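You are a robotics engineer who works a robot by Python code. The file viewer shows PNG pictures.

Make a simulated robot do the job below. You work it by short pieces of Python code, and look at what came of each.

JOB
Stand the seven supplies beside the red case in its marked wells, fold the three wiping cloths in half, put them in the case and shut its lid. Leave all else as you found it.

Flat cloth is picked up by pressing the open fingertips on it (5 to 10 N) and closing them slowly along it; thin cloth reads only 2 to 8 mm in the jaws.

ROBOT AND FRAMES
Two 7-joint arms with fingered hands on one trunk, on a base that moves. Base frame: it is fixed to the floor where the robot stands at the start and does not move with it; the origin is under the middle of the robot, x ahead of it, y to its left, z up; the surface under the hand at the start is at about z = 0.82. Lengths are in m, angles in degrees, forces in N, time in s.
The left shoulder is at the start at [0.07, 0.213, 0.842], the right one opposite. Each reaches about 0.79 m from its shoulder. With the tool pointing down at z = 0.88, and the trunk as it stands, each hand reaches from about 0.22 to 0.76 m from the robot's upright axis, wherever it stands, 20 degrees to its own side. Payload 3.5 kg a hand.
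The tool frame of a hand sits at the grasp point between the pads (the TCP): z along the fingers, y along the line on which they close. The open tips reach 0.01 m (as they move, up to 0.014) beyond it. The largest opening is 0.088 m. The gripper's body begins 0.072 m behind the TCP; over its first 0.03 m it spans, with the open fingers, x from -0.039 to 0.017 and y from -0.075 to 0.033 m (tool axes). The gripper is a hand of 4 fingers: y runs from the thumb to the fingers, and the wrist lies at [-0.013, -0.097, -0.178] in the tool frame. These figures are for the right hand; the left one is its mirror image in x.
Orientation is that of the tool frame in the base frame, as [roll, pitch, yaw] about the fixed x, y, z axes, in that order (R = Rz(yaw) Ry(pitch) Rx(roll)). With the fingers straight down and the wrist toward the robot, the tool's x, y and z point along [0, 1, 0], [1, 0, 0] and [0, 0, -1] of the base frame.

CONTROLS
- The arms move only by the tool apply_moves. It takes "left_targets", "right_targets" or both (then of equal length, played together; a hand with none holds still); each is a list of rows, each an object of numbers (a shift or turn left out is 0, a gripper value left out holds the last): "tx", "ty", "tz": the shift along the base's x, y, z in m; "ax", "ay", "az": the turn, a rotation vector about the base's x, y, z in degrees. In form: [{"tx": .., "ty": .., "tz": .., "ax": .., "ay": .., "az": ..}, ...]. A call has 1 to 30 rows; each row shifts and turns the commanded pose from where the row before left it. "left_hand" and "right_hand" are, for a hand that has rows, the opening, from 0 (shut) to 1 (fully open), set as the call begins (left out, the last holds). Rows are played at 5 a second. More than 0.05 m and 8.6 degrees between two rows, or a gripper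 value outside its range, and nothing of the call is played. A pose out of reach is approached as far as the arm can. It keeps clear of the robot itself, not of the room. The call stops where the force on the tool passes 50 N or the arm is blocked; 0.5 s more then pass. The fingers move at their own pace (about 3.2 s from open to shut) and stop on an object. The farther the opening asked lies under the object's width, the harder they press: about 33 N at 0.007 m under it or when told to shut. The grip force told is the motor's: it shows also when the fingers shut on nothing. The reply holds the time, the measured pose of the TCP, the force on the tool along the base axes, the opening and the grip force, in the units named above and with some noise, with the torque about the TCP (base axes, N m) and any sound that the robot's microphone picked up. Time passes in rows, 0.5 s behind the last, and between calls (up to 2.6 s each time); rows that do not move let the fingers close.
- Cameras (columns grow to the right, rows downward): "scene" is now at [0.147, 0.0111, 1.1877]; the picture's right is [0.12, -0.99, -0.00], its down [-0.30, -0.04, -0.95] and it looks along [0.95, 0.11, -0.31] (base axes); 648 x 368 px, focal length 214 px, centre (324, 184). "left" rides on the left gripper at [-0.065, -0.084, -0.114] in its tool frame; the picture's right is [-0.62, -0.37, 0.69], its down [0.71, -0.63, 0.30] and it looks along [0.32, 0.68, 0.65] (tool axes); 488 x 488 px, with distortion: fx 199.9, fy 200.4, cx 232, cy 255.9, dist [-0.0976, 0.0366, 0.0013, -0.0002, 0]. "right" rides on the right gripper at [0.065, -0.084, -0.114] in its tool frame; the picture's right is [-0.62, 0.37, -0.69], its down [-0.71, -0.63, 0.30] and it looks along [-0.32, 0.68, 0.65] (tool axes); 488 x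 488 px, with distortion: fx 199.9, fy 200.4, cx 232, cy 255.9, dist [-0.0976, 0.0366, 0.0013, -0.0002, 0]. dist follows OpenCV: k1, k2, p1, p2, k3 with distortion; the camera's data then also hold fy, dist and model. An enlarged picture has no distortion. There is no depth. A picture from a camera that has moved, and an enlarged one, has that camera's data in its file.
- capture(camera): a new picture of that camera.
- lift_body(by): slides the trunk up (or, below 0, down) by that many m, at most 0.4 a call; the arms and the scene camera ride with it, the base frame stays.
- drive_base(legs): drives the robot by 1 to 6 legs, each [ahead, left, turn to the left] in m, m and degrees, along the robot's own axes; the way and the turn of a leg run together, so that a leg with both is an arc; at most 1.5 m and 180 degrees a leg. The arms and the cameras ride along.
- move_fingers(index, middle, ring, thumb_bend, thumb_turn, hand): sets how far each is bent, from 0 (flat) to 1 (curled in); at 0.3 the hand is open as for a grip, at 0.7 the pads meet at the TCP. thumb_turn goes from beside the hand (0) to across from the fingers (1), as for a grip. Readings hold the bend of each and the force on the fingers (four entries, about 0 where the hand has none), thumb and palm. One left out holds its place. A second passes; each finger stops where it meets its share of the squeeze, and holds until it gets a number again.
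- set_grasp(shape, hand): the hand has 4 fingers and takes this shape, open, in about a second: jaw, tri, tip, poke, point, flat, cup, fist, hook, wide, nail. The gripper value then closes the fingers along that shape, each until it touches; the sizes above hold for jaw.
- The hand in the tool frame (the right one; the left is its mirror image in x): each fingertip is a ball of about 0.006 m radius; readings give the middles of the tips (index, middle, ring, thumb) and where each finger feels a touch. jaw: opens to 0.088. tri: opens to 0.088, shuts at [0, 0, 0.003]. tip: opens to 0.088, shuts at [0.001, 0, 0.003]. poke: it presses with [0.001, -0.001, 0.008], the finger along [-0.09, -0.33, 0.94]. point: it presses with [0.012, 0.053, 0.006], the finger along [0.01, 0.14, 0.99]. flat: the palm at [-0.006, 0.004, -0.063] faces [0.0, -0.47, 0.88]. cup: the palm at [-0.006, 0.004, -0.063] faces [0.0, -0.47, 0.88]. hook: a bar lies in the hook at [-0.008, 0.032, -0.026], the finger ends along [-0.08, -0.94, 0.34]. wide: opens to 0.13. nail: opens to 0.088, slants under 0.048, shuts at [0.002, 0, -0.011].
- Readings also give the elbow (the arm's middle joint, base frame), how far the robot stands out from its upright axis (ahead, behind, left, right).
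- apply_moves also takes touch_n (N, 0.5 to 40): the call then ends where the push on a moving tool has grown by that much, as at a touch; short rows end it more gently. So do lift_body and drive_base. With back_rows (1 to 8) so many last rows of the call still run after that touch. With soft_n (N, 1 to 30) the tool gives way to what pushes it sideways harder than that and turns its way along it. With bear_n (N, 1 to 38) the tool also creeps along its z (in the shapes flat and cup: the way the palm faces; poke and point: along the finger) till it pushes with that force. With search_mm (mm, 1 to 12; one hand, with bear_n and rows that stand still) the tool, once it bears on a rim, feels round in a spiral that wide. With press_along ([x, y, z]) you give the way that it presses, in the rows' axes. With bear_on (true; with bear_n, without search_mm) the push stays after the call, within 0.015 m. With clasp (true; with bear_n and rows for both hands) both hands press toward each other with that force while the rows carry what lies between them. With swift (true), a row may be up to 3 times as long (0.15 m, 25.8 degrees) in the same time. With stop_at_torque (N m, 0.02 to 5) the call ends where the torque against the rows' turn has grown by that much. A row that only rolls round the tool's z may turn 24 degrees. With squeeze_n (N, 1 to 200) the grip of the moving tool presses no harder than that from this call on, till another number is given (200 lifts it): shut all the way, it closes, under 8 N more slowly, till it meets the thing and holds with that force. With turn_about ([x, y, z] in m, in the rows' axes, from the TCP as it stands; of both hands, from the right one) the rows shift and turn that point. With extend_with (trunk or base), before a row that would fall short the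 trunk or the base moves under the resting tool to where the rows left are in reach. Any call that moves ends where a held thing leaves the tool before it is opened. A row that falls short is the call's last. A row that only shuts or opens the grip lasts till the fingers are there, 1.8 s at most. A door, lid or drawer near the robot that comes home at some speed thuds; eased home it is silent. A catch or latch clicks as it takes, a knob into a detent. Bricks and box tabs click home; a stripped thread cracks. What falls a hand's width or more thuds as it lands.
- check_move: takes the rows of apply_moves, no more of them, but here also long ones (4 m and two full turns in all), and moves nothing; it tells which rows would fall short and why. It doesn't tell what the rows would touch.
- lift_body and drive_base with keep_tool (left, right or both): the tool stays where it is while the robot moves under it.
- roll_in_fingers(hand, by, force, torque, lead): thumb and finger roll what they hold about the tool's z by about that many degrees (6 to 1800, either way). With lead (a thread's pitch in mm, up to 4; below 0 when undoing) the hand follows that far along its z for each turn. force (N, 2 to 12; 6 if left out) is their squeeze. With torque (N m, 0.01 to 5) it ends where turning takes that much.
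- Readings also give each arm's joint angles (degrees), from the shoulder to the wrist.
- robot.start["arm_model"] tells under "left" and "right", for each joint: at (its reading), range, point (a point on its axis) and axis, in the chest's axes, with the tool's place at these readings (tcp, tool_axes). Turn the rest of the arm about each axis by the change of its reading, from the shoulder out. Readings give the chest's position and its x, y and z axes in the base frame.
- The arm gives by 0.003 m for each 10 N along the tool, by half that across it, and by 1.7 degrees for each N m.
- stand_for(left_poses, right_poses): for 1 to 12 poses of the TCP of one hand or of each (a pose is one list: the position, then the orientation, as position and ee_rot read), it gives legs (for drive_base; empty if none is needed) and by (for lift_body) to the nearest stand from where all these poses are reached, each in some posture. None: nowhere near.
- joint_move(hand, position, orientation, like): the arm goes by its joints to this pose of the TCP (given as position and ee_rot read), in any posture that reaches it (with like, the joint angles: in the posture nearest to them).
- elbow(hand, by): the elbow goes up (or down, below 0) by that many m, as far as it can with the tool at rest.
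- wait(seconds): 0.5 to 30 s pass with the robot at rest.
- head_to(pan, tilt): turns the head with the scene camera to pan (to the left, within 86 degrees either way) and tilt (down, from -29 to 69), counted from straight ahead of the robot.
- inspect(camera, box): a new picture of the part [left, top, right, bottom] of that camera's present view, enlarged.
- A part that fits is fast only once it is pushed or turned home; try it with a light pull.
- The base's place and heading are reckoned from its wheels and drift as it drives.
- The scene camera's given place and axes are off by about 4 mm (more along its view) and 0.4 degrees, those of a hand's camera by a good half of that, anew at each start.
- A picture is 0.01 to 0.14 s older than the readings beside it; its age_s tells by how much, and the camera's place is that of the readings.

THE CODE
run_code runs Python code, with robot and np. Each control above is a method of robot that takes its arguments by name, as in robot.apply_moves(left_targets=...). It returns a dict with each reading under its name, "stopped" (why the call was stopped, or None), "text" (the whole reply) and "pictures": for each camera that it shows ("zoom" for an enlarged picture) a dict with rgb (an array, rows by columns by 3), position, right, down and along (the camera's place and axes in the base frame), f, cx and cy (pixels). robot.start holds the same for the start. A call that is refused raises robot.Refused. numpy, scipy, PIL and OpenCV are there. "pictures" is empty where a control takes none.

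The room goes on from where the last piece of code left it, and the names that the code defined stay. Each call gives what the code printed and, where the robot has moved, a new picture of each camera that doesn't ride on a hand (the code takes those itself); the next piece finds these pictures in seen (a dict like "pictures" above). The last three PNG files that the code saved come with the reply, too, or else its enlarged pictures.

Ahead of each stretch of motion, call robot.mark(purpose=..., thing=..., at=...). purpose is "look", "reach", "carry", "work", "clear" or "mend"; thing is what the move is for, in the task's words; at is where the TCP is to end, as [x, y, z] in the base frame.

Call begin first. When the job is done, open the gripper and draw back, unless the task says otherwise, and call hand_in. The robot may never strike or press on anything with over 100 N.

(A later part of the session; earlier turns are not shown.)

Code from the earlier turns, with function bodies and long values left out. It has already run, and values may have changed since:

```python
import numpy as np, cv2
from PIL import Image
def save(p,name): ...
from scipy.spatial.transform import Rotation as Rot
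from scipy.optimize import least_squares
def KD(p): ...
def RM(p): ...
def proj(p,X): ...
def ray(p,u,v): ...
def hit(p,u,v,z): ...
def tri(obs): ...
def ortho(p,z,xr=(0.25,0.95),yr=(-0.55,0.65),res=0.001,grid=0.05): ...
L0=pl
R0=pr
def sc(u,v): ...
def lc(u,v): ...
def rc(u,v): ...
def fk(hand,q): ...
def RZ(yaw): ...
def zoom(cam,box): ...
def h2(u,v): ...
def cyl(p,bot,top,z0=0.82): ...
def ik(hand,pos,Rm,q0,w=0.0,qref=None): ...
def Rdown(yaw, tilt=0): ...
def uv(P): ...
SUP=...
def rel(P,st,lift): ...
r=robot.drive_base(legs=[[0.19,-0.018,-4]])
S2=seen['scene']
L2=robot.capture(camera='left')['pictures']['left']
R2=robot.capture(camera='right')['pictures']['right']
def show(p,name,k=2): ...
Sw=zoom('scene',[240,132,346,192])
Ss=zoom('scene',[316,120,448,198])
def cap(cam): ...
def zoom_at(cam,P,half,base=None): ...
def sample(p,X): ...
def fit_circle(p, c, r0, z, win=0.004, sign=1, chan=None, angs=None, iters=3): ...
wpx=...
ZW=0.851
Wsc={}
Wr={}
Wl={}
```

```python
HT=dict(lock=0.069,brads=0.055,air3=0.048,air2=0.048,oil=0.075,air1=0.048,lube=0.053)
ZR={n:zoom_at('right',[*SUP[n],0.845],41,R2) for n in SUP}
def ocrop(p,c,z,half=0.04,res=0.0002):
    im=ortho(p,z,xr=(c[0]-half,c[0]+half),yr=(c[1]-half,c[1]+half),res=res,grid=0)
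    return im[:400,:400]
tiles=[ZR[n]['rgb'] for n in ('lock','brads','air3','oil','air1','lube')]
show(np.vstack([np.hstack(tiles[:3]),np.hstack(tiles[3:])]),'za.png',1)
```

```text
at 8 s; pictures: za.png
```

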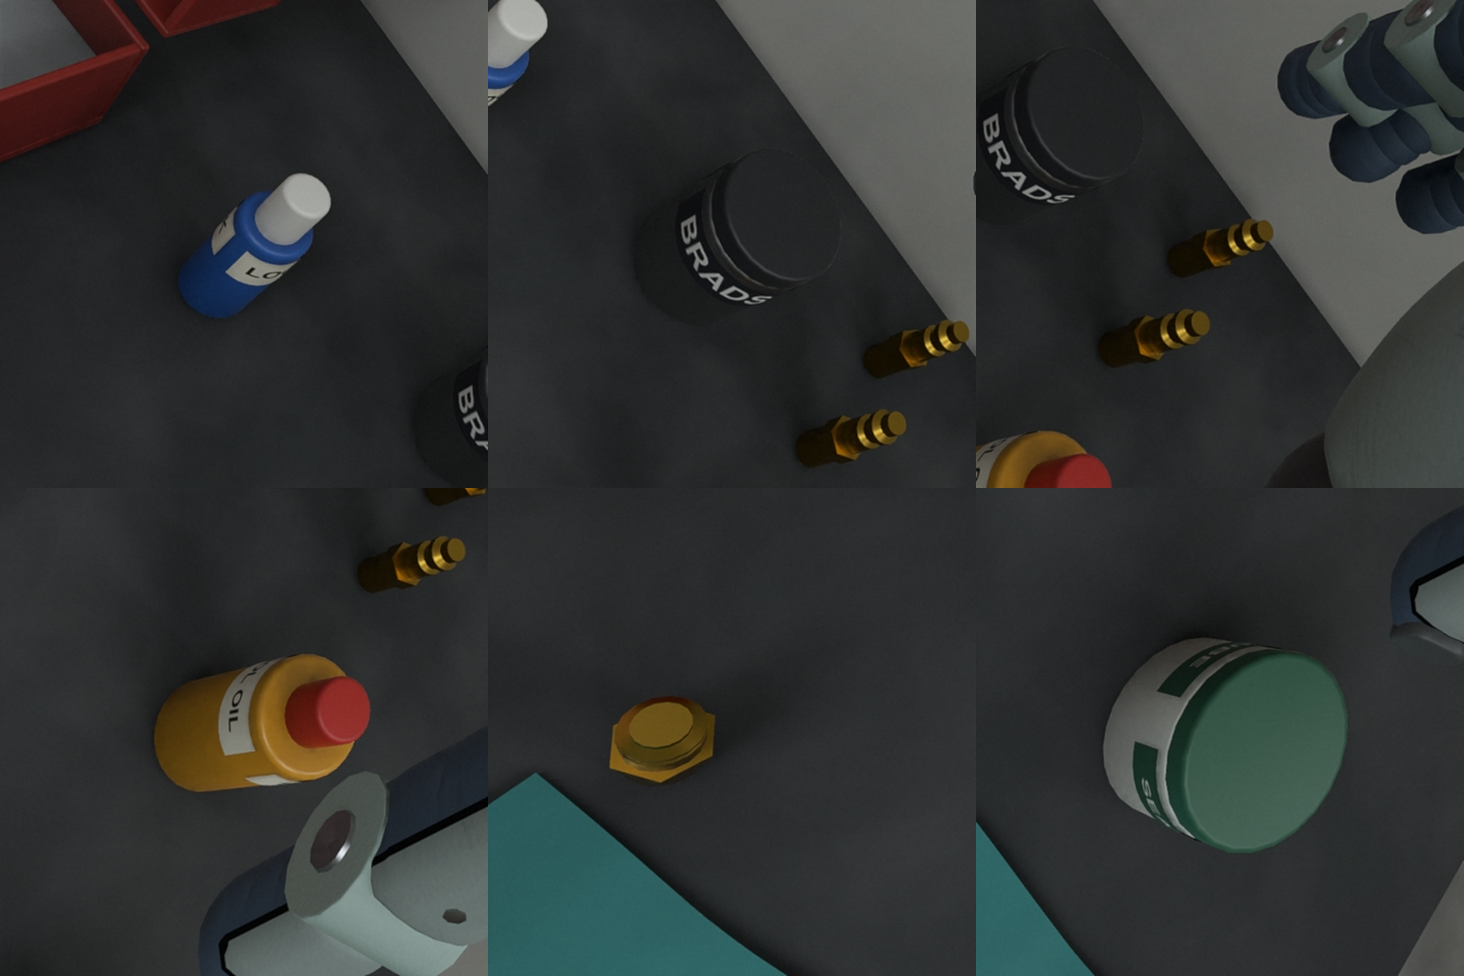

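```python
topsR=dict(lock=(ZR['lock'],307,197),brads=(ZR['brads'],782-488,215),air3=(ZR['air3'],1264-976,230),air2=(ZR['air3'],1200-976,323),oil=(ZR['oil'],344,708-488),air1=(ZR['air1'],661-488,724-488),lube=(ZR['lube'],1264-976,752-488))
topsS=dict(lock=(299,152),brads=(538,96),air3=(724,41),air2=(753,132),oil=(793,249),air1=(355,625),lube=(884,538))
def corr(p,x):
    q=dict(p); Rr=Rot.from_rotvec(x[3:6]).as_matrix()
    q['position']=np.array(p['position'])+x[:3]
    for k in ('right','down','along'): q[k]=Rr@np.array(p[k])
    return q
# scene correction from wells (right cam) + tops' epipolar constraint
def res(x):
    p=corr(Sw,x); out=[]
    for n in ('oil','lube','brads','lock'):
        u_,v_=proj(Sw,Wsc[n][0])[0]
        out+=list((hit(p,u_,v_,ZW)-Wr[n][0])[:2]*1000/0.5)
    p=corr(Ss,x)
    for n in topsR:
        X,e=tri([topsR[n],(p,*h2(*topsS[n]))])
        d1=ray(*topsR[n]); d2=ray(p,*h2(*topsS[n])); nn=np.cross(d1,d2); nn/=np.linalg.norm(nn)
        out.append(nn@(p['position']-R2['position'])*1000/0.5)
    out+=list(x[:3]/0.005)+list(x[3:]/0.008)
    return np.array(out)
f=least_squares(res,np.zeros(6),x_scale=0.001); xS=f.x; print(xS,np.degrees(xS[3:]),f.fun.round(1))
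TOP={}
for n in topsR:
    X,e=tri([topsR[n],(corr(Ss,xS),*h2(*topsS[n]))]); TOP[n]=X; print(n,X,e, hit(*topsR[n],0.82+HT[n]))
WELL={}
for n in Wsc:
    u_,v_=proj(Sw,Wsc[n][0])[0]; WELL[n]=hit(corr(Sw,xS),u_,v_,ZW); print(n,WELL[n],uv(WELL[n]))
def draw_circ(im,p,c,r,z,col=(0,255,0),k=1):
    a=np.linspace(0,2*np.pi,60); X=np.stack([c[0]+r*np.cos(a),c[1]+r*np.sin(a),np.full(60,z)],1)
    pts=(proj(p,X)+.5)*k-.5
    cv2.polylines(im,[np.round(pts*16).astype(np.int32)],True,col,1,cv2.LINE_AA,4)
RAD=dict(lock=0.010,brads=0.022,air3=0.0065,air2=0.0065,air1=0.0065,oil=0.016,lube=0.019)
p=corr(Ss,xS); im=cv2.resize(p['rgb'],None,fx=2,fy=2,interpolation=cv2.INTER_CUBIC)
im=np.clip(im*1.5,0,255).astype(np.uint8)
for n in TOP:
    draw_circ(im,p,TOP[n],RAD[n],0.82,k=2); draw_circ(im,p,TOP[n],RAD[n],TOP[n][2],(255,0,255),k=2)
show(im,'za.png',1)
```

```text
[-0.0002  0.0011  0.0032  0.0045 -0.0028 -0.0031] [ 0.2587 -0.162  -0.1765] [ 0.1 -0.  -0.1 -0.2 -0.1 -0.1 -0.3 -0.1 -0.3 -0.1  0.  -0.1  0.1 -0.2
 -0.  -0.   0.2  0.6  0.6 -0.4 -0.4]
lock [ 0.8167 -0.218   0.8891] [0.0001, 0.0001] [ 0.8167 -0.218   0.889 ]
brads [ 0.8352 -0.3144  0.8802] [0.0, 0.0] [ 0.8393 -0.3162  0.875 ]
air3 [ 0.8644 -0.4025  0.8653] [0.0, 0.0] [ 0.8622 -0.4008  0.868 ]
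air2 [ 0.8145 -0.3938  0.8657] [0.0, 0.0] [ 0.8129 -0.3925  0.868 ]
oil [ 0.7303 -0.3651  0.8958] [0.0, 0.0] [ 0.7306 -0.3655  0.895 ]
air1 [ 0.6313 -0.1869  0.871 ] [0.0001, 0.0001] [ 0.6315 -0.1866  0.868 ]
lube [ 0.6244 -0.3566  0.8762] [0.0, 0.0] [ 0.6246 -0.3582  0.873 ]
oil [0.8246 0.0245 0.851 ] [0.7993 0.2038 0.851 ]
lube [ 0.81   -0.0393  0.851 ] [0.7991 0.1383 0.851 ]
brads [ 0.7944 -0.108   0.851 ] [0.7988 0.0679 0.851 ]
airL [0.7407 0.0456 0.851 ] [0.7129 0.2061 0.851 ]
airM [ 0.7302 -0.0006  0.851 ] [0.7127 0.1587 0.851 ]
airR [ 0.7197 -0.0468  0.851 ] [0.7125 0.1113 0.851 ]
lock [ 0.708  -0.0978  0.851 ] [0.7123 0.059  0.851 ]
at 8 s; pictures: za.png
```

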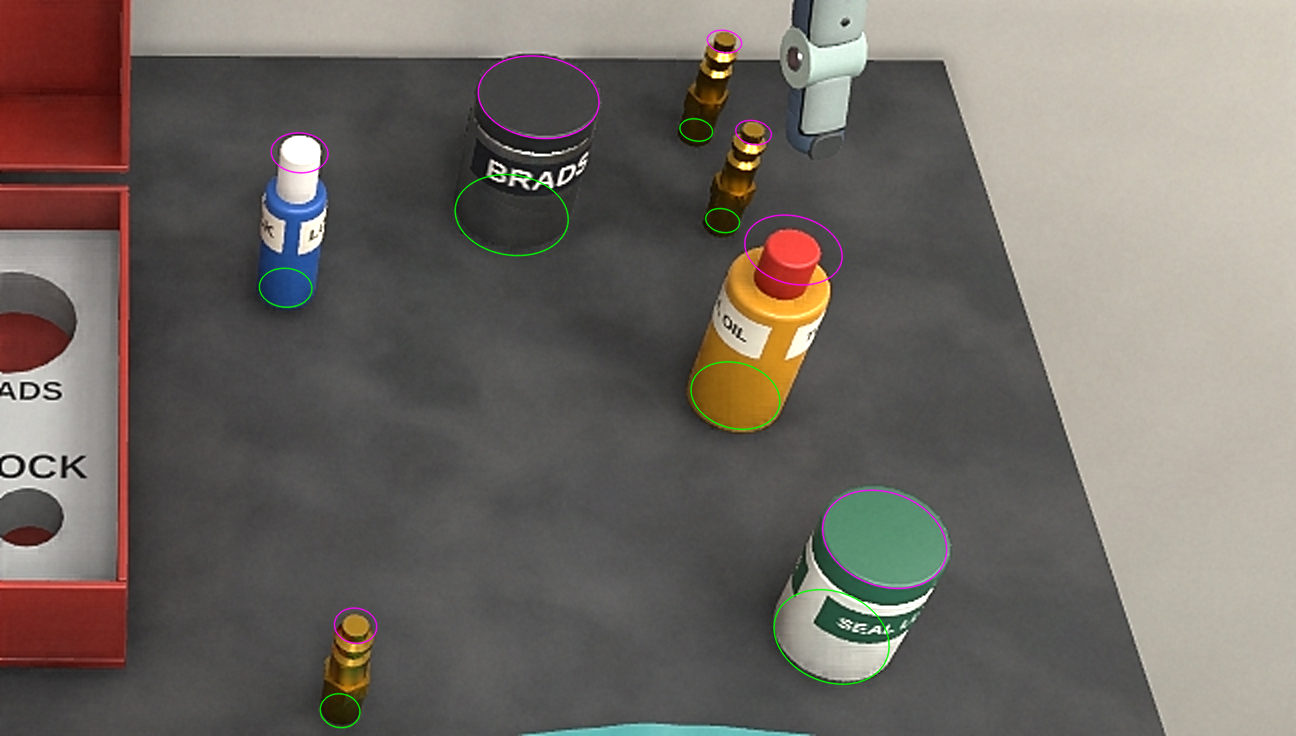

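```python
from scipy.interpolate import CubicSpline, PchipInterpolator
last=r
def upd(rr):
    global last
    last=rr; return rr
def pose(h,rr=None):
    rr=rr or last
    return np.array(rr[h+'_position'],float),Rot.from_euler('xyz',rr[h+'_ee_rot'],degrees=True).as_matrix()
CMD={}
def sync(h): CMD[h]=pose(h)
sync('left'); sync('right')
def spline(P,n=200):
    P=np.array(P,float); d=np.r_[0,np.cumsum(np.linalg.norm(np.diff(P,axis=0),axis=1)+1e-6)]
    t=np.linspace(0,d[-1],n)
    Q=PchipInterpolator(d,P)(t) if len(P)>2 else P[0]+np.outer(t/d[-1],P[1]-P[0])
    return Q
def prof(n,ease=True):
    if not ease or n<3: return np.arange(1,n+1)/n
    k=min(3,n//2); w=np.ones(n)
    for i in range(k): w[i]=w[-1-i]=(i+0.8)/(k+0.8)
    return np.cumsum(w)/w.sum()
def plan(h,pts,R1=None,step=0.04,n=None,ease=True,rot_by=1.0):
    p0,R0=CMD[h]; R1=R0 if R1 is None else R1
    Q=spline([p0]+[np.array(p,float) for p in pts]); sl=np.r_[0,np.cumsum(np.linalg.norm(np.diff(Q,axis=0),axis=1))]; Ln=sl[-1]
    rv=Rot.from_matrix(R1@R0.T).as_rotvec(); ang=np.degrees(np.linalg.norm(rv))
    if n is None:
        n=1
        while True:
            m=np.max(np.diff(np.r_[0,prof(n,ease)]))
            if m*Ln<=step and m*ang/rot_by<=7.5: break
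            n+=1
    s_=prof(n,ease); out=[]
    for a in s_:
        p=np.array([np.interp(a*Ln,sl,Q[:,i]) for i in range(3)]) if Ln>1e-7 else Q[-1]
        out.append((p,Rot.from_rotvec(rv*min(1,a/rot_by)).as_matrix()@R0))
    return out
def torows(h,poses):
    p0,R0=CMD[h]; rows=[]
    for p,Rm in poses:
        d=p-p0; a=np.degrees(Rot.from_matrix(Rm@R0.T).as_rotvec())
        rows.append(dict(tx=float(d[0]),ty=float(d[1]),tz=float(d[2]),ax=float(a[0]),ay=float(a[1]),az=float(a[2]))); p0,R0=p,Rm
    return rows
def brief(rr,hs=('right',)):
    print('t',rr['time'],'stopped',rr['stopped'])
    for h in hs:
        print(' ',h,rr[h+'_position'],rr[h+'_ee_rot'],'F',rr[h+'_wrist_force'],'gap',rr[h+'_finger_gap'],'grip',rr[h+'_grasp_force'],'ff',rr[h+'_finger forces'],'elbow',rr[h+'_elbow'])
    known=('time','left_','right_','trunk','robot x','stands','chest','head')
    for ln in rr['text'].split('\n'):
        if not ln.startswith(known): print('  >',ln)
def run(right=None,left=None,rh=None,lh=None,quiet=False,**kw):
    a={}
    if right is not None: a['right_targets']=torows('right',right)
    if left is not None: a['left_targets']=torows('left',left)
    if rh is not None: a['right_hand']=float(rh)
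    if lh is not None: a['left_hand']=float(lh)
    rr=upd(robot.apply_moves(**a,**kw))
    hs=[h for h,x in (('right',right),('left',left)) if x is not None]
    for h,x in (('right',right),('left',left)):
        if x is None: continue
        if rr['stopped'] or 'bear_n' in kw or 'soft_n' in kw or np.linalg.norm(pose(h)[0]-x[-1][0])>0.004: CMD[h]=(pose(h)[0],x[-1][1] if not rr['stopped'] or np.allclose(x[-1][1],x[0][1]) else pose(h)[1])
        else: CMD[h]=x[-1]
    if not quiet: brief(rr,hs)
    return rr
def hold(h,n): return [CMD[h]]*n
def chk(right=None,left=None):
    a={}
    if right is not None: a['right_targets']=torows('right',right)
    if left is not None: a['left_targets']=torows('left',left)
    print(robot.check_move(**a)['text'])
OP=lambda g: g/0.088
robot.mark(purpose='reach',thing='seal lube jar',at=[0.625,-0.357,0.86])
rr=upd(robot.set_grasp(shape='tri',hand='right')); brief(rr); print(rr['right_fingertips'],rr['right_bend'])
pl_=plan('right',[[0.635,-0.35,0.96],[0.6245,-0.3575,0.897]],Rdown(0)); chk(right=pl_)
rr=run(right=pl_,rh=OP(0.062)); print(rr['right_fingertips'],rr['right_bend'])
Rc=cap('right'); show(Rc,'za.png')
```

```text
t 8.8 stopped None
  right [0.6837, -0.2866, 1.0532] [180.0, -0.6, 85.8] F [0.0, -0.5, 0.1] gap 0.0864 grip 0.0 ff [0.0, 0.0, 0.0, 0.1, 0.0, 0.1] elbow [0.365, -0.434, 1.2889]
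[[0.0071, 0.0486, 0.0018], [-0.0068, 0.0499, 0.003], [-0.0213, -0.0063, -0.0435], [0.0002, -0.0509, 0.0015]] [0.31, 0.3, 0.93, 0.3, 0.97]
every row is in reach
right fingertips at the last pose, as now bent (base frame): [[0.671, -0.35, 0.896], [0.672, -0.364, 0.895], [0.616, -0.378, 0.942], [0.572, -0.357, 0.897]]
t 11.5 stopped None
  right [0.6221, -0.3575, 0.8976] [179.9, 0.0, 90.1] F [0.1, -0.2, 0.2] gap 0.0628 grip 0.1 ff [0.0, 0.0, 0.1, 0.0, 0.1, 0.0] elbow [0.317, -0.515, 1.1839]
  > right joints allow a turn about the tool's z of: [240.0, -200.0]
[[0.0069, 0.0374, 0.0038], [-0.0072, 0.0376, 0.0036], [-0.0214, -0.006, -0.0474], [-0.0002, -0.0379, 0.0027]] [0.42, 0.42, 0.95, 0.42, 0.99]
at 12 s; pictures: scene, za.png
```

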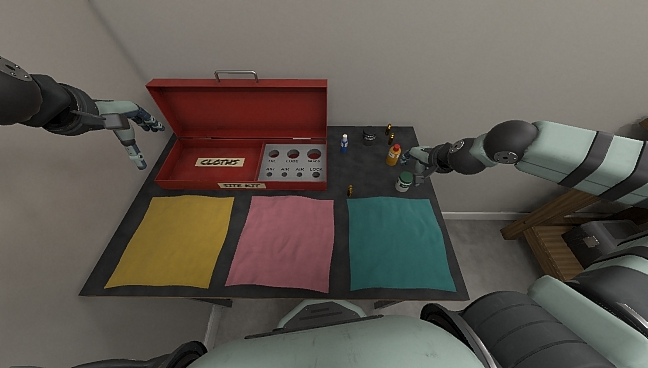

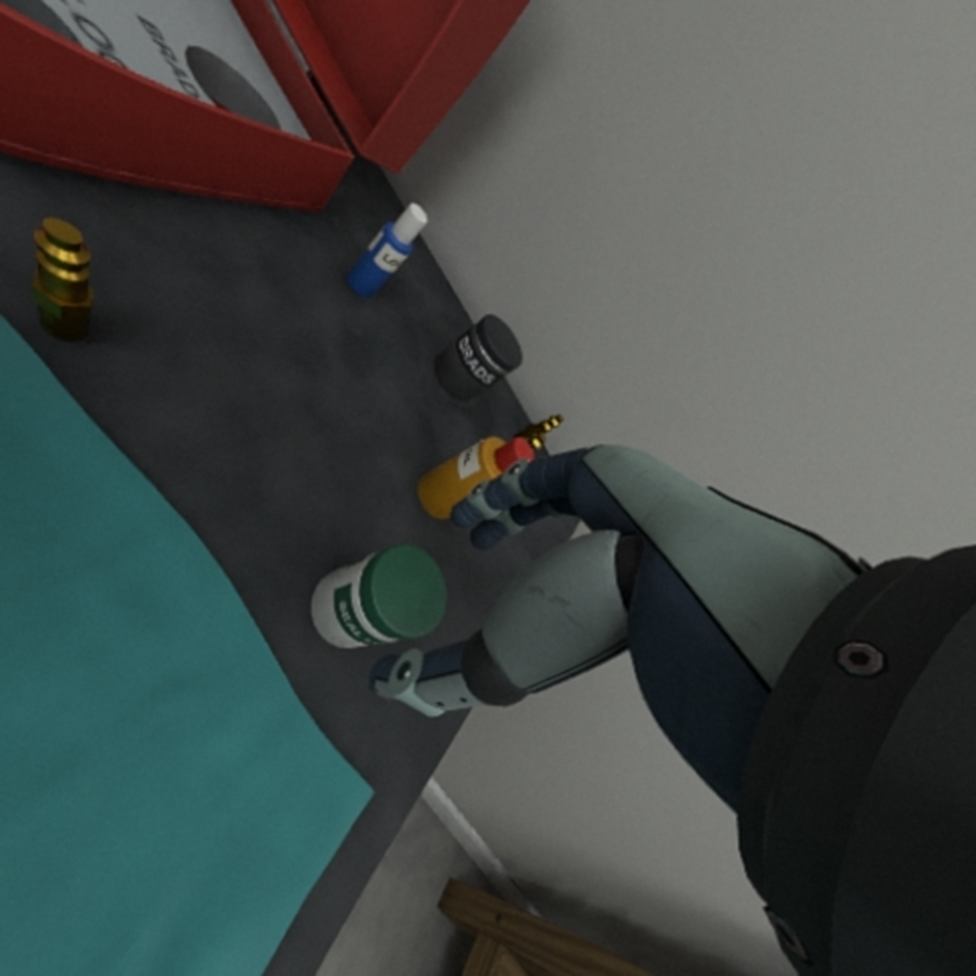

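```python
def tips_world(h,rr=None):
    rr=rr or last; p,Rm=pose(h,rr); return p+np.array(rr[h+'_fingertips'])@Rm.T
def draw_ball(im,p,X,r=0.006,col=(0,255,255),k=1):
    d=X-p['position']; d/=np.linalg.norm(d); a=np.cross(d,[0,0,1.]); a/=np.linalg.norm(a); b=np.cross(d,a)
    t=np.linspace(0,2*np.pi,40); P=X+r*(np.outer(np.cos(t),a)+np.outer(np.sin(t),b))
    cv2.polylines(im,[np.round(((proj(p,P)+.5)*k-.5)*16).astype(np.int32)],True,col,1,cv2.LINE_AA,4)
def big(p,k=2,g=1.5):
    return np.clip(cv2.resize(p['rgb'],None,fx=k,fy=k,interpolation=cv2.INTER_CUBIC).astype(float)*g,0,255).astype(np.uint8)
rr=upd(robot.capture(camera='right')); Rc=rr['pictures']['right']; print(rr.get('right_position'),rr.get('robot x, y, heading'))
Z=zoom('right',[145,220,275,365]); 
f=fit_circle(Z,[0.6245,-0.3575],0.020,0.874,sign=0,chan=[-1,1,0]); print(f)
im=big(Z)
for X in tips_world('right')[[0,1,3]]: draw_ball(im,Z,X,k=2)
draw_circ(im,Z,f[0],f[1],0.874,k=2); draw_circ(im,Z,f[0],0.0195,0.82,k=2)
show(im,'za.png',1)
Z2=zoom_at('scene',[0.625,-0.357,0.88],31); p=corr(Z2,xS); im=big(p)
for X in tips_world('right')[[0,1,3]]: draw_ball(im,p,X,k=2)
draw_circ(im,p,f[0],f[1],0.874,k=2); draw_circ(im,p,f[0],0.0195,0.82,k=2)
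show(im,'zb.png',1); print(Z2['position'])
```

```text
None None
(array([ 0.6252, -0.3558,  0.874 ]), np.float64(0.0221917425098486), 0.5521249936347936, 72)
Traceback (most recent call last):
  File "code16", line 14, in <module>
    for X in tips_world('right')[[0,1,3]]: draw_ball(im,Z,X,k=2)
             ~~~~~~~~~~^^^^^^^^^
  File "code16", line 3, in tips_world
    rr=rr or last; p,Rm=pose(h,rr); return p+np.array(rr[h+'_fingertips'])@Rm.T
                        ~~~~^^^^^^
  File "code15", line 9, in pose
    return np.array(rr[h+'_position'],float),Rot.from_euler('xyz',rr[h+'_ee_rot'],degrees=True).as_matrix()
                    ~~^^^^^^^^^^^^^^^
KeyError: 'right_position'
at 12 s; pictures: 047_zoom.png
```

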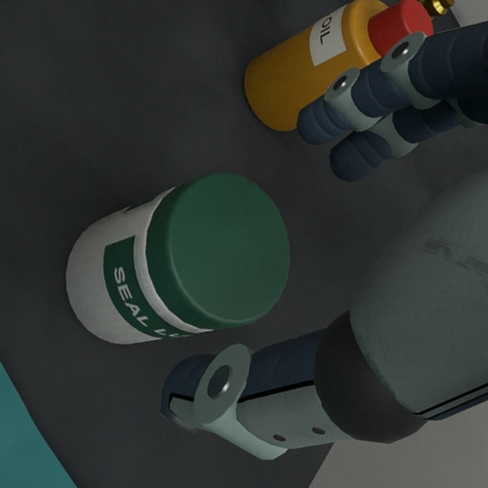

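```python
last=dict(r); last.update({'right_position':[0.6221,-0.3575,0.8976],'right_ee_rot':[179.9,0.0,90.1],'right_fingertips':[[0.0069, 0.0374, 0.0038], [-0.0072, 0.0376, 0.0036], [-0.0214, -0.006, -0.0474], [-0.0002, -0.0379, 0.0027]]})
CAMT={}
for h,p0 in (('right',R0),('left',L0)):
    p,Rm=pose(h,robot.start); CAMT[h]=(Rm.T@(p0['position']-p),RM(p0)@Rm); print(CAMT[h])
def tool_from_cam(h,p):
    t,Rc_=CAMT[h]; Rm=RM(p).T@Rc_; return p['position']-Rm@t,Rm
print(tool_from_cam('right',Z))
im=big(Z)
for X in tips_world('right')[[0,1,3]]: draw_ball(im,Z,X,k=2)
# top rim of the cap: use the side away from the camera only
f=fit_circle(Z,[0.6245,-0.3575],0.020,0.874,sign=0,chan=[-1,1,0],angs=np.arange(-130,60,4)); print(f)
draw_circ(im,Z,f[0],f[1],0.874,k=2); draw_circ(im,Z,f[0],0.0195,0.82,k=2)
show(im,'za.png',1)
Z2=zoom_at('scene',[0.625,-0.357,0.88],31); p=corr(Z2,xS); im=big(p)
for X in tips_world('right')[[0,1,3]]: draw_ball(im,p,X,k=2)
draw_circ(im,p,f[0],f[1],0.874,k=2); draw_circ(im,p,f[0],0.0195,0.82,k=2)
show(im,'zb.png',1); print(Z2['position'])
```

```text
(array([ 0.0654, -0.083 , -0.115 ]), array([[-0.6207,  0.3688, -0.6919],
       [-0.7142, -0.6303,  0.3047],
       [-0.3236,  0.6832,  0.6547]]))
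(array([-0.0646, -0.0845, -0.114 ]), array([[-0.6202, -0.368 ,  0.6927],
       [ 0.7139, -0.6308,  0.3042],
       [ 0.3251,  0.6831,  0.654 ]]))
(array([ 0.6222, -0.3575,  0.8977]), array([[-0.0013,  1.0001,  0.0029],
       [ 0.9999,  0.0014, -0.0006],
       [-0.0007,  0.0029, -1.0001]]))
(array([ 0.6273, -0.3576,  0.874 ]), np.float64(0.02009919356457295), 0.051244144489381166, 48)
[ 0.311  -0.0423  1.388 ]
at 12 s; pictures: za.png, zb.png
```

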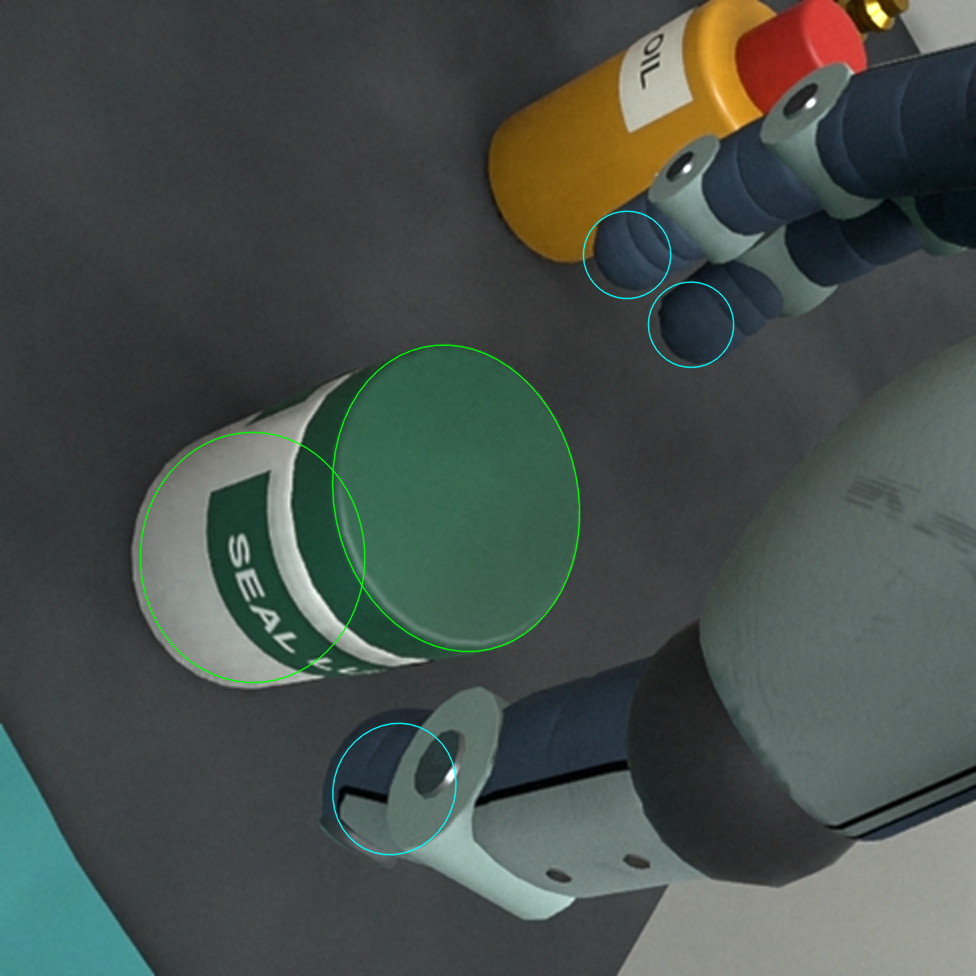

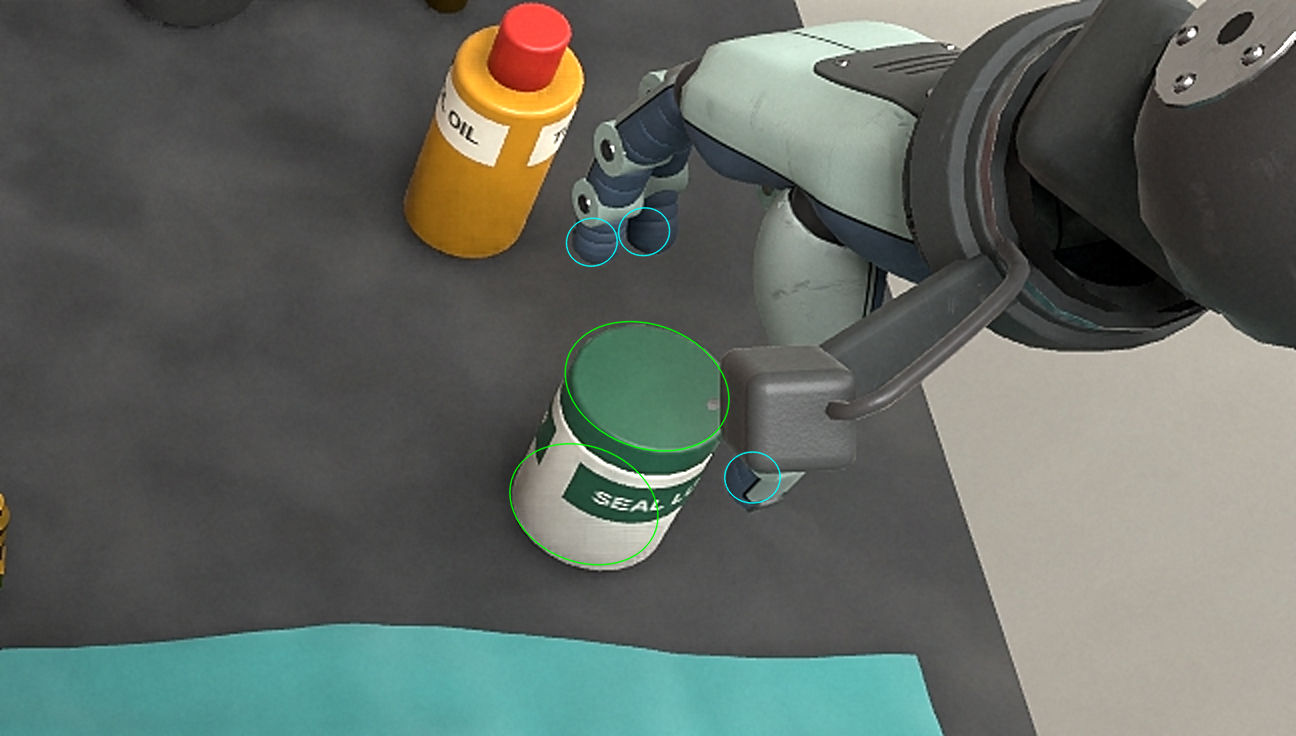

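```python
CMD['right']=(np.array([0.6222,-0.3575,0.8976]),Rdown(0))
robot.mark(purpose='reach',thing='seal lube jar',at=[0.6265,-0.357,0.861])
rr=run(right=plan('right',[[0.626,-0.357,0.882],[0.6265,-0.357,0.861]],step=0.012),rh=OP(0.052))
rr=run(right=hold('right',3),rh=0,squeeze_n=10); print(rr['right_fingertips'],rr['right_bend'])
Z=zoom('right',[145,220,275,365]); im=big(Z)
for X in tips_world('right')[[0,1,3]]: draw_ball(im,Z,X,k=2)
show(im,'za.png',1)
```

```text
t 13.1 stopped None
  right [0.626, -0.3573, 0.861] [179.9, 0.1, 90.1] F [0.1, -0.2, 0.2] gap 0.0524 grip 0.0 ff [0.0, 0.1, 0.0, 0.0, 0.1, 0.0] elbow [0.3279, -0.5159, 1.171]
  > right joints allow a turn about the tool's z of: [240.0, -210.0]
t 15.2 stopped None
  right [0.6261, -0.3573, 0.8614] [179.9, 0.1, 90.1] F [0.1, -0.1, 0.2] gap 0.0342 grip 8.3 ff [3.4, 3.3, 0.1, 0.0, 6.6, 0.0] elbow [0.3279, -0.5159, 1.171]
  > right joints allow a turn about the tool's z of: [240.0, -210.0]
[[0.0067, 0.022, 0.0033], [-0.0065, 0.0235, 0.0032], [-0.0209, -0.0056, -0.0517], [0.0011, -0.0244, 0.002]] [0.55, 0.55, 1.0, 0.54, 1.0]
at 15 s; pictures: scene, za.png
```

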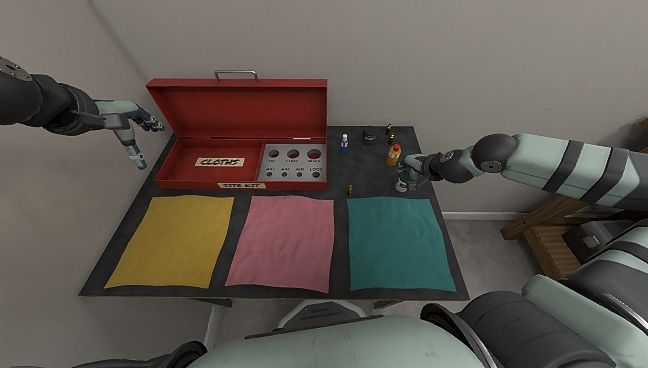

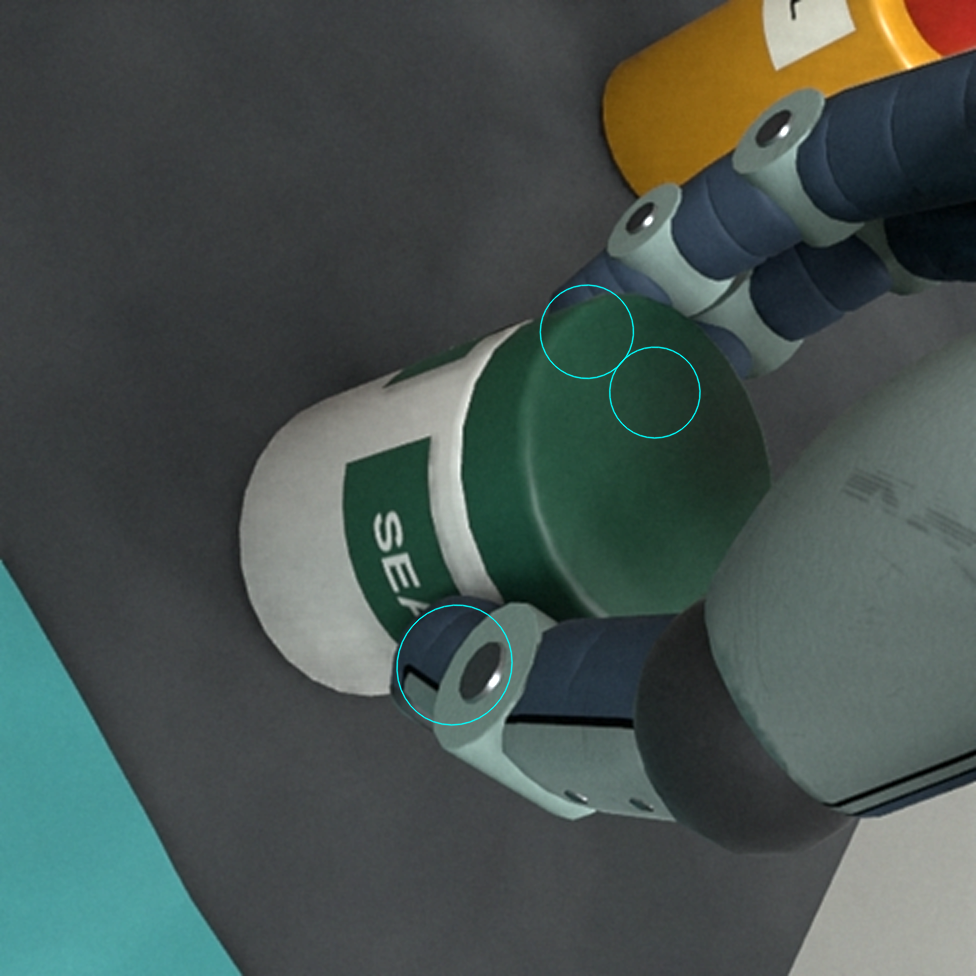

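```python
W=WELL['lube']
robot.mark(purpose='carry',thing='seal lube jar',at=[W[0],W[1],0.868])
pl_=plan('right',[[0.628,-0.354,0.90],[0.67,-0.28,0.945],[0.775,-0.095,0.945],[W[0]-0.002,W[1]-0.003,0.918],[W[0],W[1],0.898]],Rdown(5)); print(len(pl_)); chk(right=pl_)
rr=run(right=pl_); print(rr['right_fingertips'])
ZRw=zoom('right',[145,220,275,365]); 
ZLw=zoom_at('left',W+[0,0,0.015],45); ZSw=zoom_at('scene',W+[0,0,0.015],31)
show(big(ZRw),'za.png',1); show(big(ZLw),'zb.png',1); show(big(ZSw),'zc.png',1)
```

```text
15
every row is in reach
right fingertips at the last pose, as now bent (base frame): [[0.831, -0.03, 0.896], [0.833, -0.044, 0.896], [0.805, -0.061, 0.951], [0.785, -0.04, 0.897]]
t 19.4 stopped None
  right [0.8096, -0.0391, 0.8994] [179.6, 0.2, 95.1] F [0.1, -0.3, -0.4] gap 0.0329 grip 10.3 ff [4.3, 4.3, 0.0, 0.0, 9.0, 0.0] elbow [0.5187, -0.219, 1.2059]
  > right joints allow a turn about the tool's z of: [30.0, -80.0]
[[0.0087, 0.0222, 0.004], [-0.0081, 0.0218, 0.0034], [-0.0214, -0.0039, -0.0546], [0.0007, -0.024, 0.0013]]
at 19 s; pictures: scene, za.png, zb.png, zc.png
```

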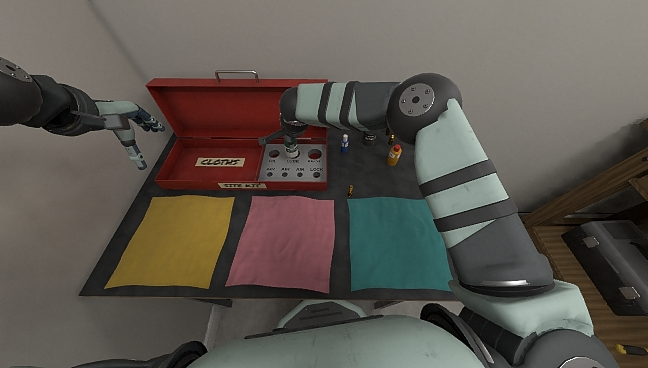

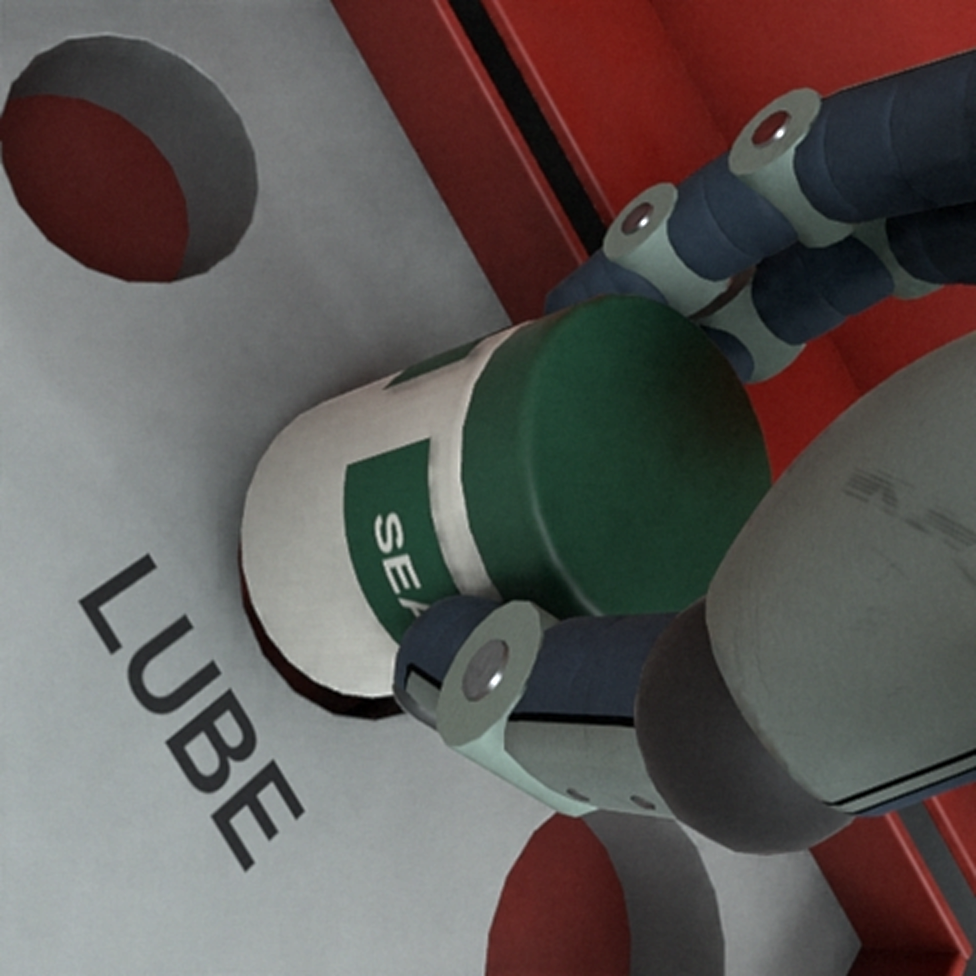

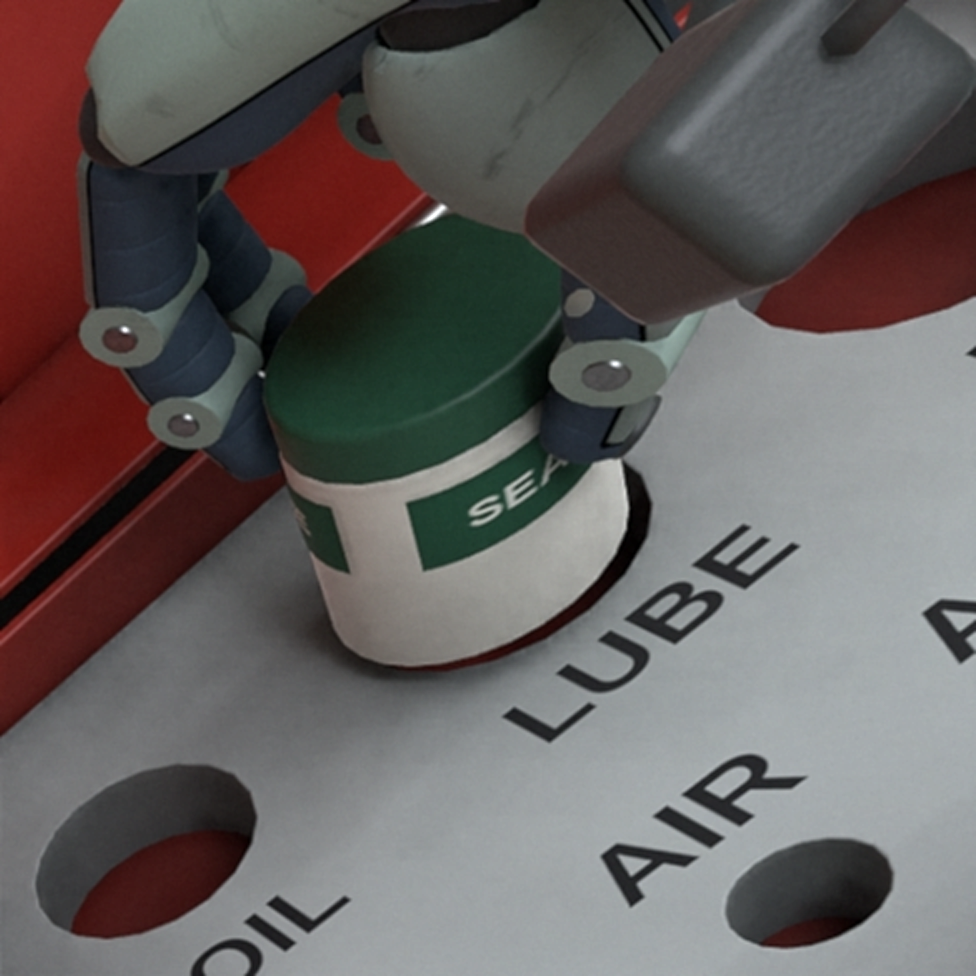

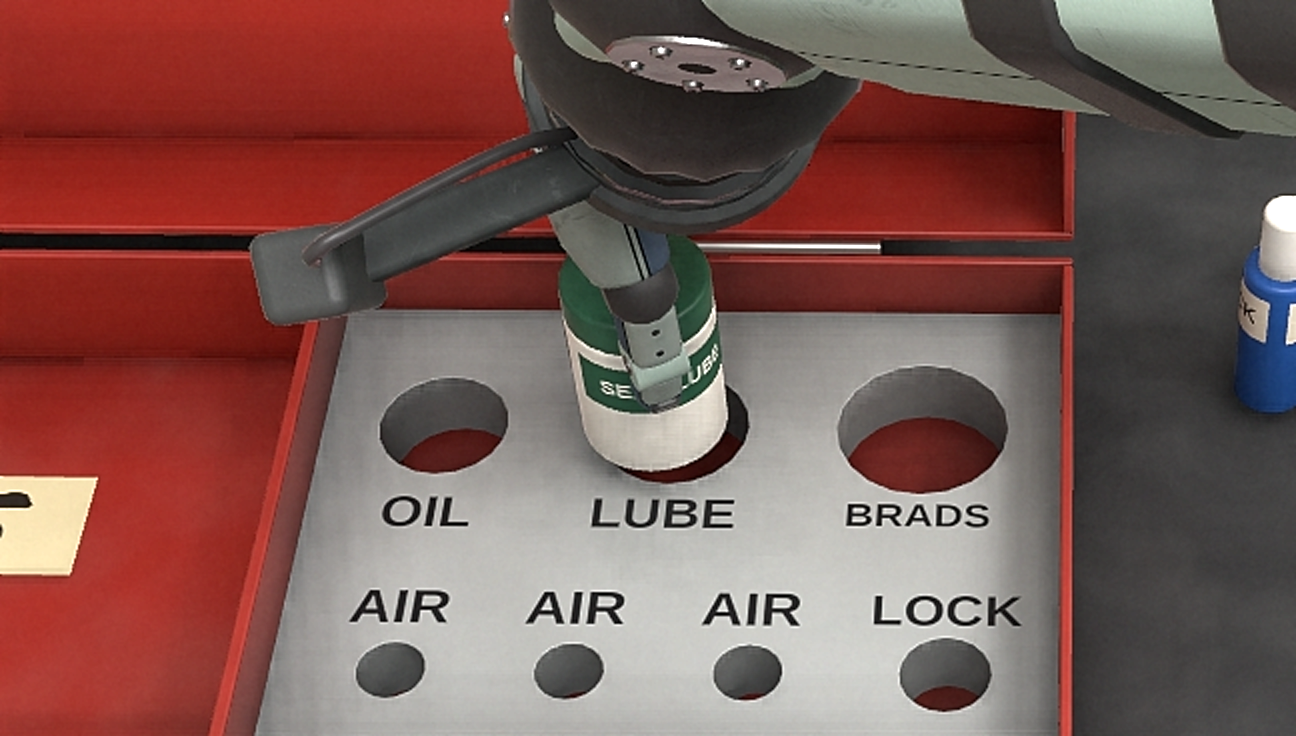

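```python
from scipy.ndimage import gaussian_filter1d, map_coordinates
WR=dict(oil=0.018,lube=0.021,brads=0.024,airL=0.009,airM=0.009,airR=0.009,lock=0.012)
def edges(p,uv_,nrm,win,thr=3.0):
    img=p['rgb'].astype(np.float32); H,Wd=img.shape[:2]
    t=np.arange(-win-2,win+2.01,0.25)
    P=uv_[:,None,:]+t[None,:,None]*nrm[:,None,:]
    ok=(P[...,0].min(1)>1)&(P[...,0].max(1)<Wd-2)&(P[...,1].min(1)>1)&(P[...,1].max(1)<H-2)
    tg=np.stack([-nrm[:,1],nrm[:,0]],1); S=0
    for o in (-1,0,1):
        Q=P+o*tg[:,None,:]
        S=S+np.stack([map_coordinates(img[...,c],[Q[...,1],Q[...,0]],order=1,mode='nearest') for c in range(3)],-1)/3
    G=np.linalg.norm(gaussian_filter1d(S,3,axis=1,order=1,mode='nearest'),axis=2)*4
    G[:,np.abs(t)>win]=0
    Gw=G*np.exp(-0.5*(t/(win*0.9))**2)[None]
    i=np.argmax(Gw,1)
    for _ in range(4):   # climb to the unweighted local max
        l=G[np.arange(len(i)),np.maximum(i-1,0)]; r_=G[np.arange(len(i)),np.minimum(i+1,len(t)-1)]; c=G[np.arange(len(i)),i]
        i=np.where((l>c)&(l>r_),i-1,np.where(r_>c,i+1,i))
    g=G[np.arange(len(i)),i]
    return uv_+t[i][:,None]*nrm, ok&(g>thr)&(np.abs(t[i])<win-0.2)
def nrm2(p,X,T):
    a=proj(p,X); b=proj(p,X+T*1e-4); d=b-a; d/=np.linalg.norm(d,axis=1,keepdims=True)+1e-12
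    return a,np.stack([d[:,1],-d[:,0]],1)
def rim_pts(names):
    X=[];T=[]
    for n in names:
        a=np.radians(np.arange(0,360,7.5 if WR[n]>0.015 else 12))
        X.append(WELL[n]+WR[n]*np.stack([np.cos(a),np.sin(a),0*a],1)); T.append(np.stack([-np.sin(a),np.cos(a),0*a],1))
    return np.vstack(X),np.vstack(T)
def shifted(p,d):
    q=dict(p); q['position']=np.array(p['position'])+d; return q
def register(ps,names,d0=(0,0,0),mm=(4,3,2,1.2,0.8,0.6),zprior=0.003):
    # one shift for pictures taken from the same camera place
    X,T=rim_pts(names); d=np.array(d0,float); dz0=d[2]
    for w in mm:
        obs=[]
        for p in ps:
            q=shifted(p,d); a,nn=nrm2(q,X,T); sc_=q['f']/np.mean((X-q['position'])@q['along'])/1000
            e,ok=edges(q,a,nn,max(w*sc_,2.0),thr=6); obs.append((p,e[ok],nn[ok],X[ok],sc_))
        def f(x):
            return np.concatenate([((proj(shifted(p,x/1000),Xo)-e)*nn).sum(1)/sc_ for p,e,nn,Xo,sc_ in obs if len(Xo)]+[[(x[2]/1000-dz0)/zprior*0.2]])
        ff=least_squares(f,d*1000,loss='cauchy',f_scale=max(w/5,0.15)); d=ff.x/1000
    return d,int((np.abs(ff.fun)<0.3).sum()),len(ff.fun)
def cyl_pts(p,x,segs,arcs):
    c=x[:3]; ax=np.array([x[3],x[4],1.]); ax/=np.linalg.norm(ax)
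    o=p['position']-c; o=o-ax*(o@ax); D=np.linalg.norm(o); e1=o/D; e2=np.cross(ax,e1); X=[];T=[]
    for (h0,h1,r_) in segs:
        r_=r_+x[5]; ph=np.arccos(r_/D)
        for sg in (1,-1):
            for h in np.arange(h0,h1+1e-6,0.001):
                X.append(c+ax*h+r_*(np.cos(ph)*e1+sg*np.sin(ph)*e2)); T.append(ax)
    for (h,r_,side) in arcs:
        r_=r_+x[5]
        for a in np.radians(np.arange(-80,81,5)):
            X.append(c+ax*h+r_*(side*np.cos(a)*e1+np.sin(a)*e2)); T.append(-side*np.sin(a)*e1+np.cos(a)*e2)
    return np.array(X),np.array(T)
def fit_cyl(ps,x0,segs,arcs,mm=(3,2.5,2,1.2,0.8,0.6),sig=(5,5,3,0.05,0.05,0.5),thr=4):
    sc6=np.array([1e-3,1e-3,1e-3,1,1,1e-3]); x=np.array(x0,float); xp=x.copy()
    for w in mm:
        obs=[]
        for p in ps:
            X,T=cyl_pts(p,x,segs,arcs); a,nn=nrm2(p,X,T); s_=p['f']/np.mean((X-p['position'])@p['along'])/1000
            e,ok=edges(p,a,nn,max(w*s_,2.0),thr=thr); obs.append((p,e,nn,ok,s_))
        def f(y):
            xx=xp+y*sc6; out=[]
            for p,e,nn,ok,s_ in obs:
                X,_=cyl_pts(p,xx,segs,arcs); out.append((((proj(p,X)-e)*nn).sum(1)/s_)[ok])
            return np.concatenate(out+[y/np.array(sig)*0.2])
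        ff=least_squares(f,(x-xp)/sc6,loss='cauchy',f_scale=max(w/5,0.15),x_scale=[1,1,1,.02,.02,1]); x=xp+ff.x*sc6
    return x,int((np.abs(ff.fun)<0.3).sum()),len(ff.fun)
def overlay(ps,x,segs,arcs,names,name='za.png'):
    tiles=[]
    for p in ps:
        k=2; im=big(p,k)
        for n in names: draw_circ(im,p,WELL[n],WR[n],ZW,(255,255,0),k)
        if x is not None:
            X,_=cyl_pts(p,x,segs,arcs)
            for u_,v_ in (proj(p,X)+.5)*k-.5: cv2.circle(im,(int(round(u_*16)),int(round(v_*16))),20,(0,255,0),-1,cv2.LINE_AA,4)
            c=(proj(p,x[:3]+[0,0,0.012])[0]+.5)*k
        else: c=np.array(im.shape[1::-1])/2
        H,Wd=im.shape[:2]; hw=330
        l=int(np.clip(c[0]-hw,0,Wd-2*hw)); t=int(np.clip(c[1]-hw,0,H-2*hw)); tiles.append(im[t:t+2*hw,l:l+2*hw])
    show(np.hstack(tiles),name,1)
names=list(WELL)
ZRw2=zoom('right',[40,150,270,400])
dR=register([ZRw,ZRw2],names,mm=(5,4,3,2,1.2,0.8,0.6)); print(dR)
dL=register([ZLw],names,d0=(-0.002,-0.003,0)); print(dL)
ZSc=corr(ZSw,xS); dS=register([ZSc],names); print(dS)
ps=[shifted(ZRw,dR[0]),shifted(ZLw,dL[0]),shifted(ZSc,dS[0])]
segs=[(0.003,0.036,0.020)]; arcs=[(0.0005,0.0198,1)]
x0=np.r_[pose('right')[0]+dR[0]+[0,0,-0.0414],0,0,0]; print(x0)
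fx=fit_cyl(ps,x0,segs,arcs); print(fx,'offset',(fx[0][:3]-W)*1000,'tilt',np.degrees(fx[0][3:5]))
overlay(ps,fx[0],segs,arcs,names)
```

```text
(array([-0.001 ,  0.0042, -0.0024]), 220, 250)
(array([-0.0016, -0.0032, -0.    ]), 96, 107)
(array([ 0.0004, -0.0001, -0.0002]), 243, 250)
[ 0.8086 -0.0349  0.8556  0.      0.      0.    ]
(array([ 0.8085, -0.0346,  0.8568,  0.0198, -0.0263,  0.0002]), 229, 259) offset [-1.5541  4.7442  5.8022] tilt [ 1.1316 -1.5049]
at 19 s; pictures: za.png
```

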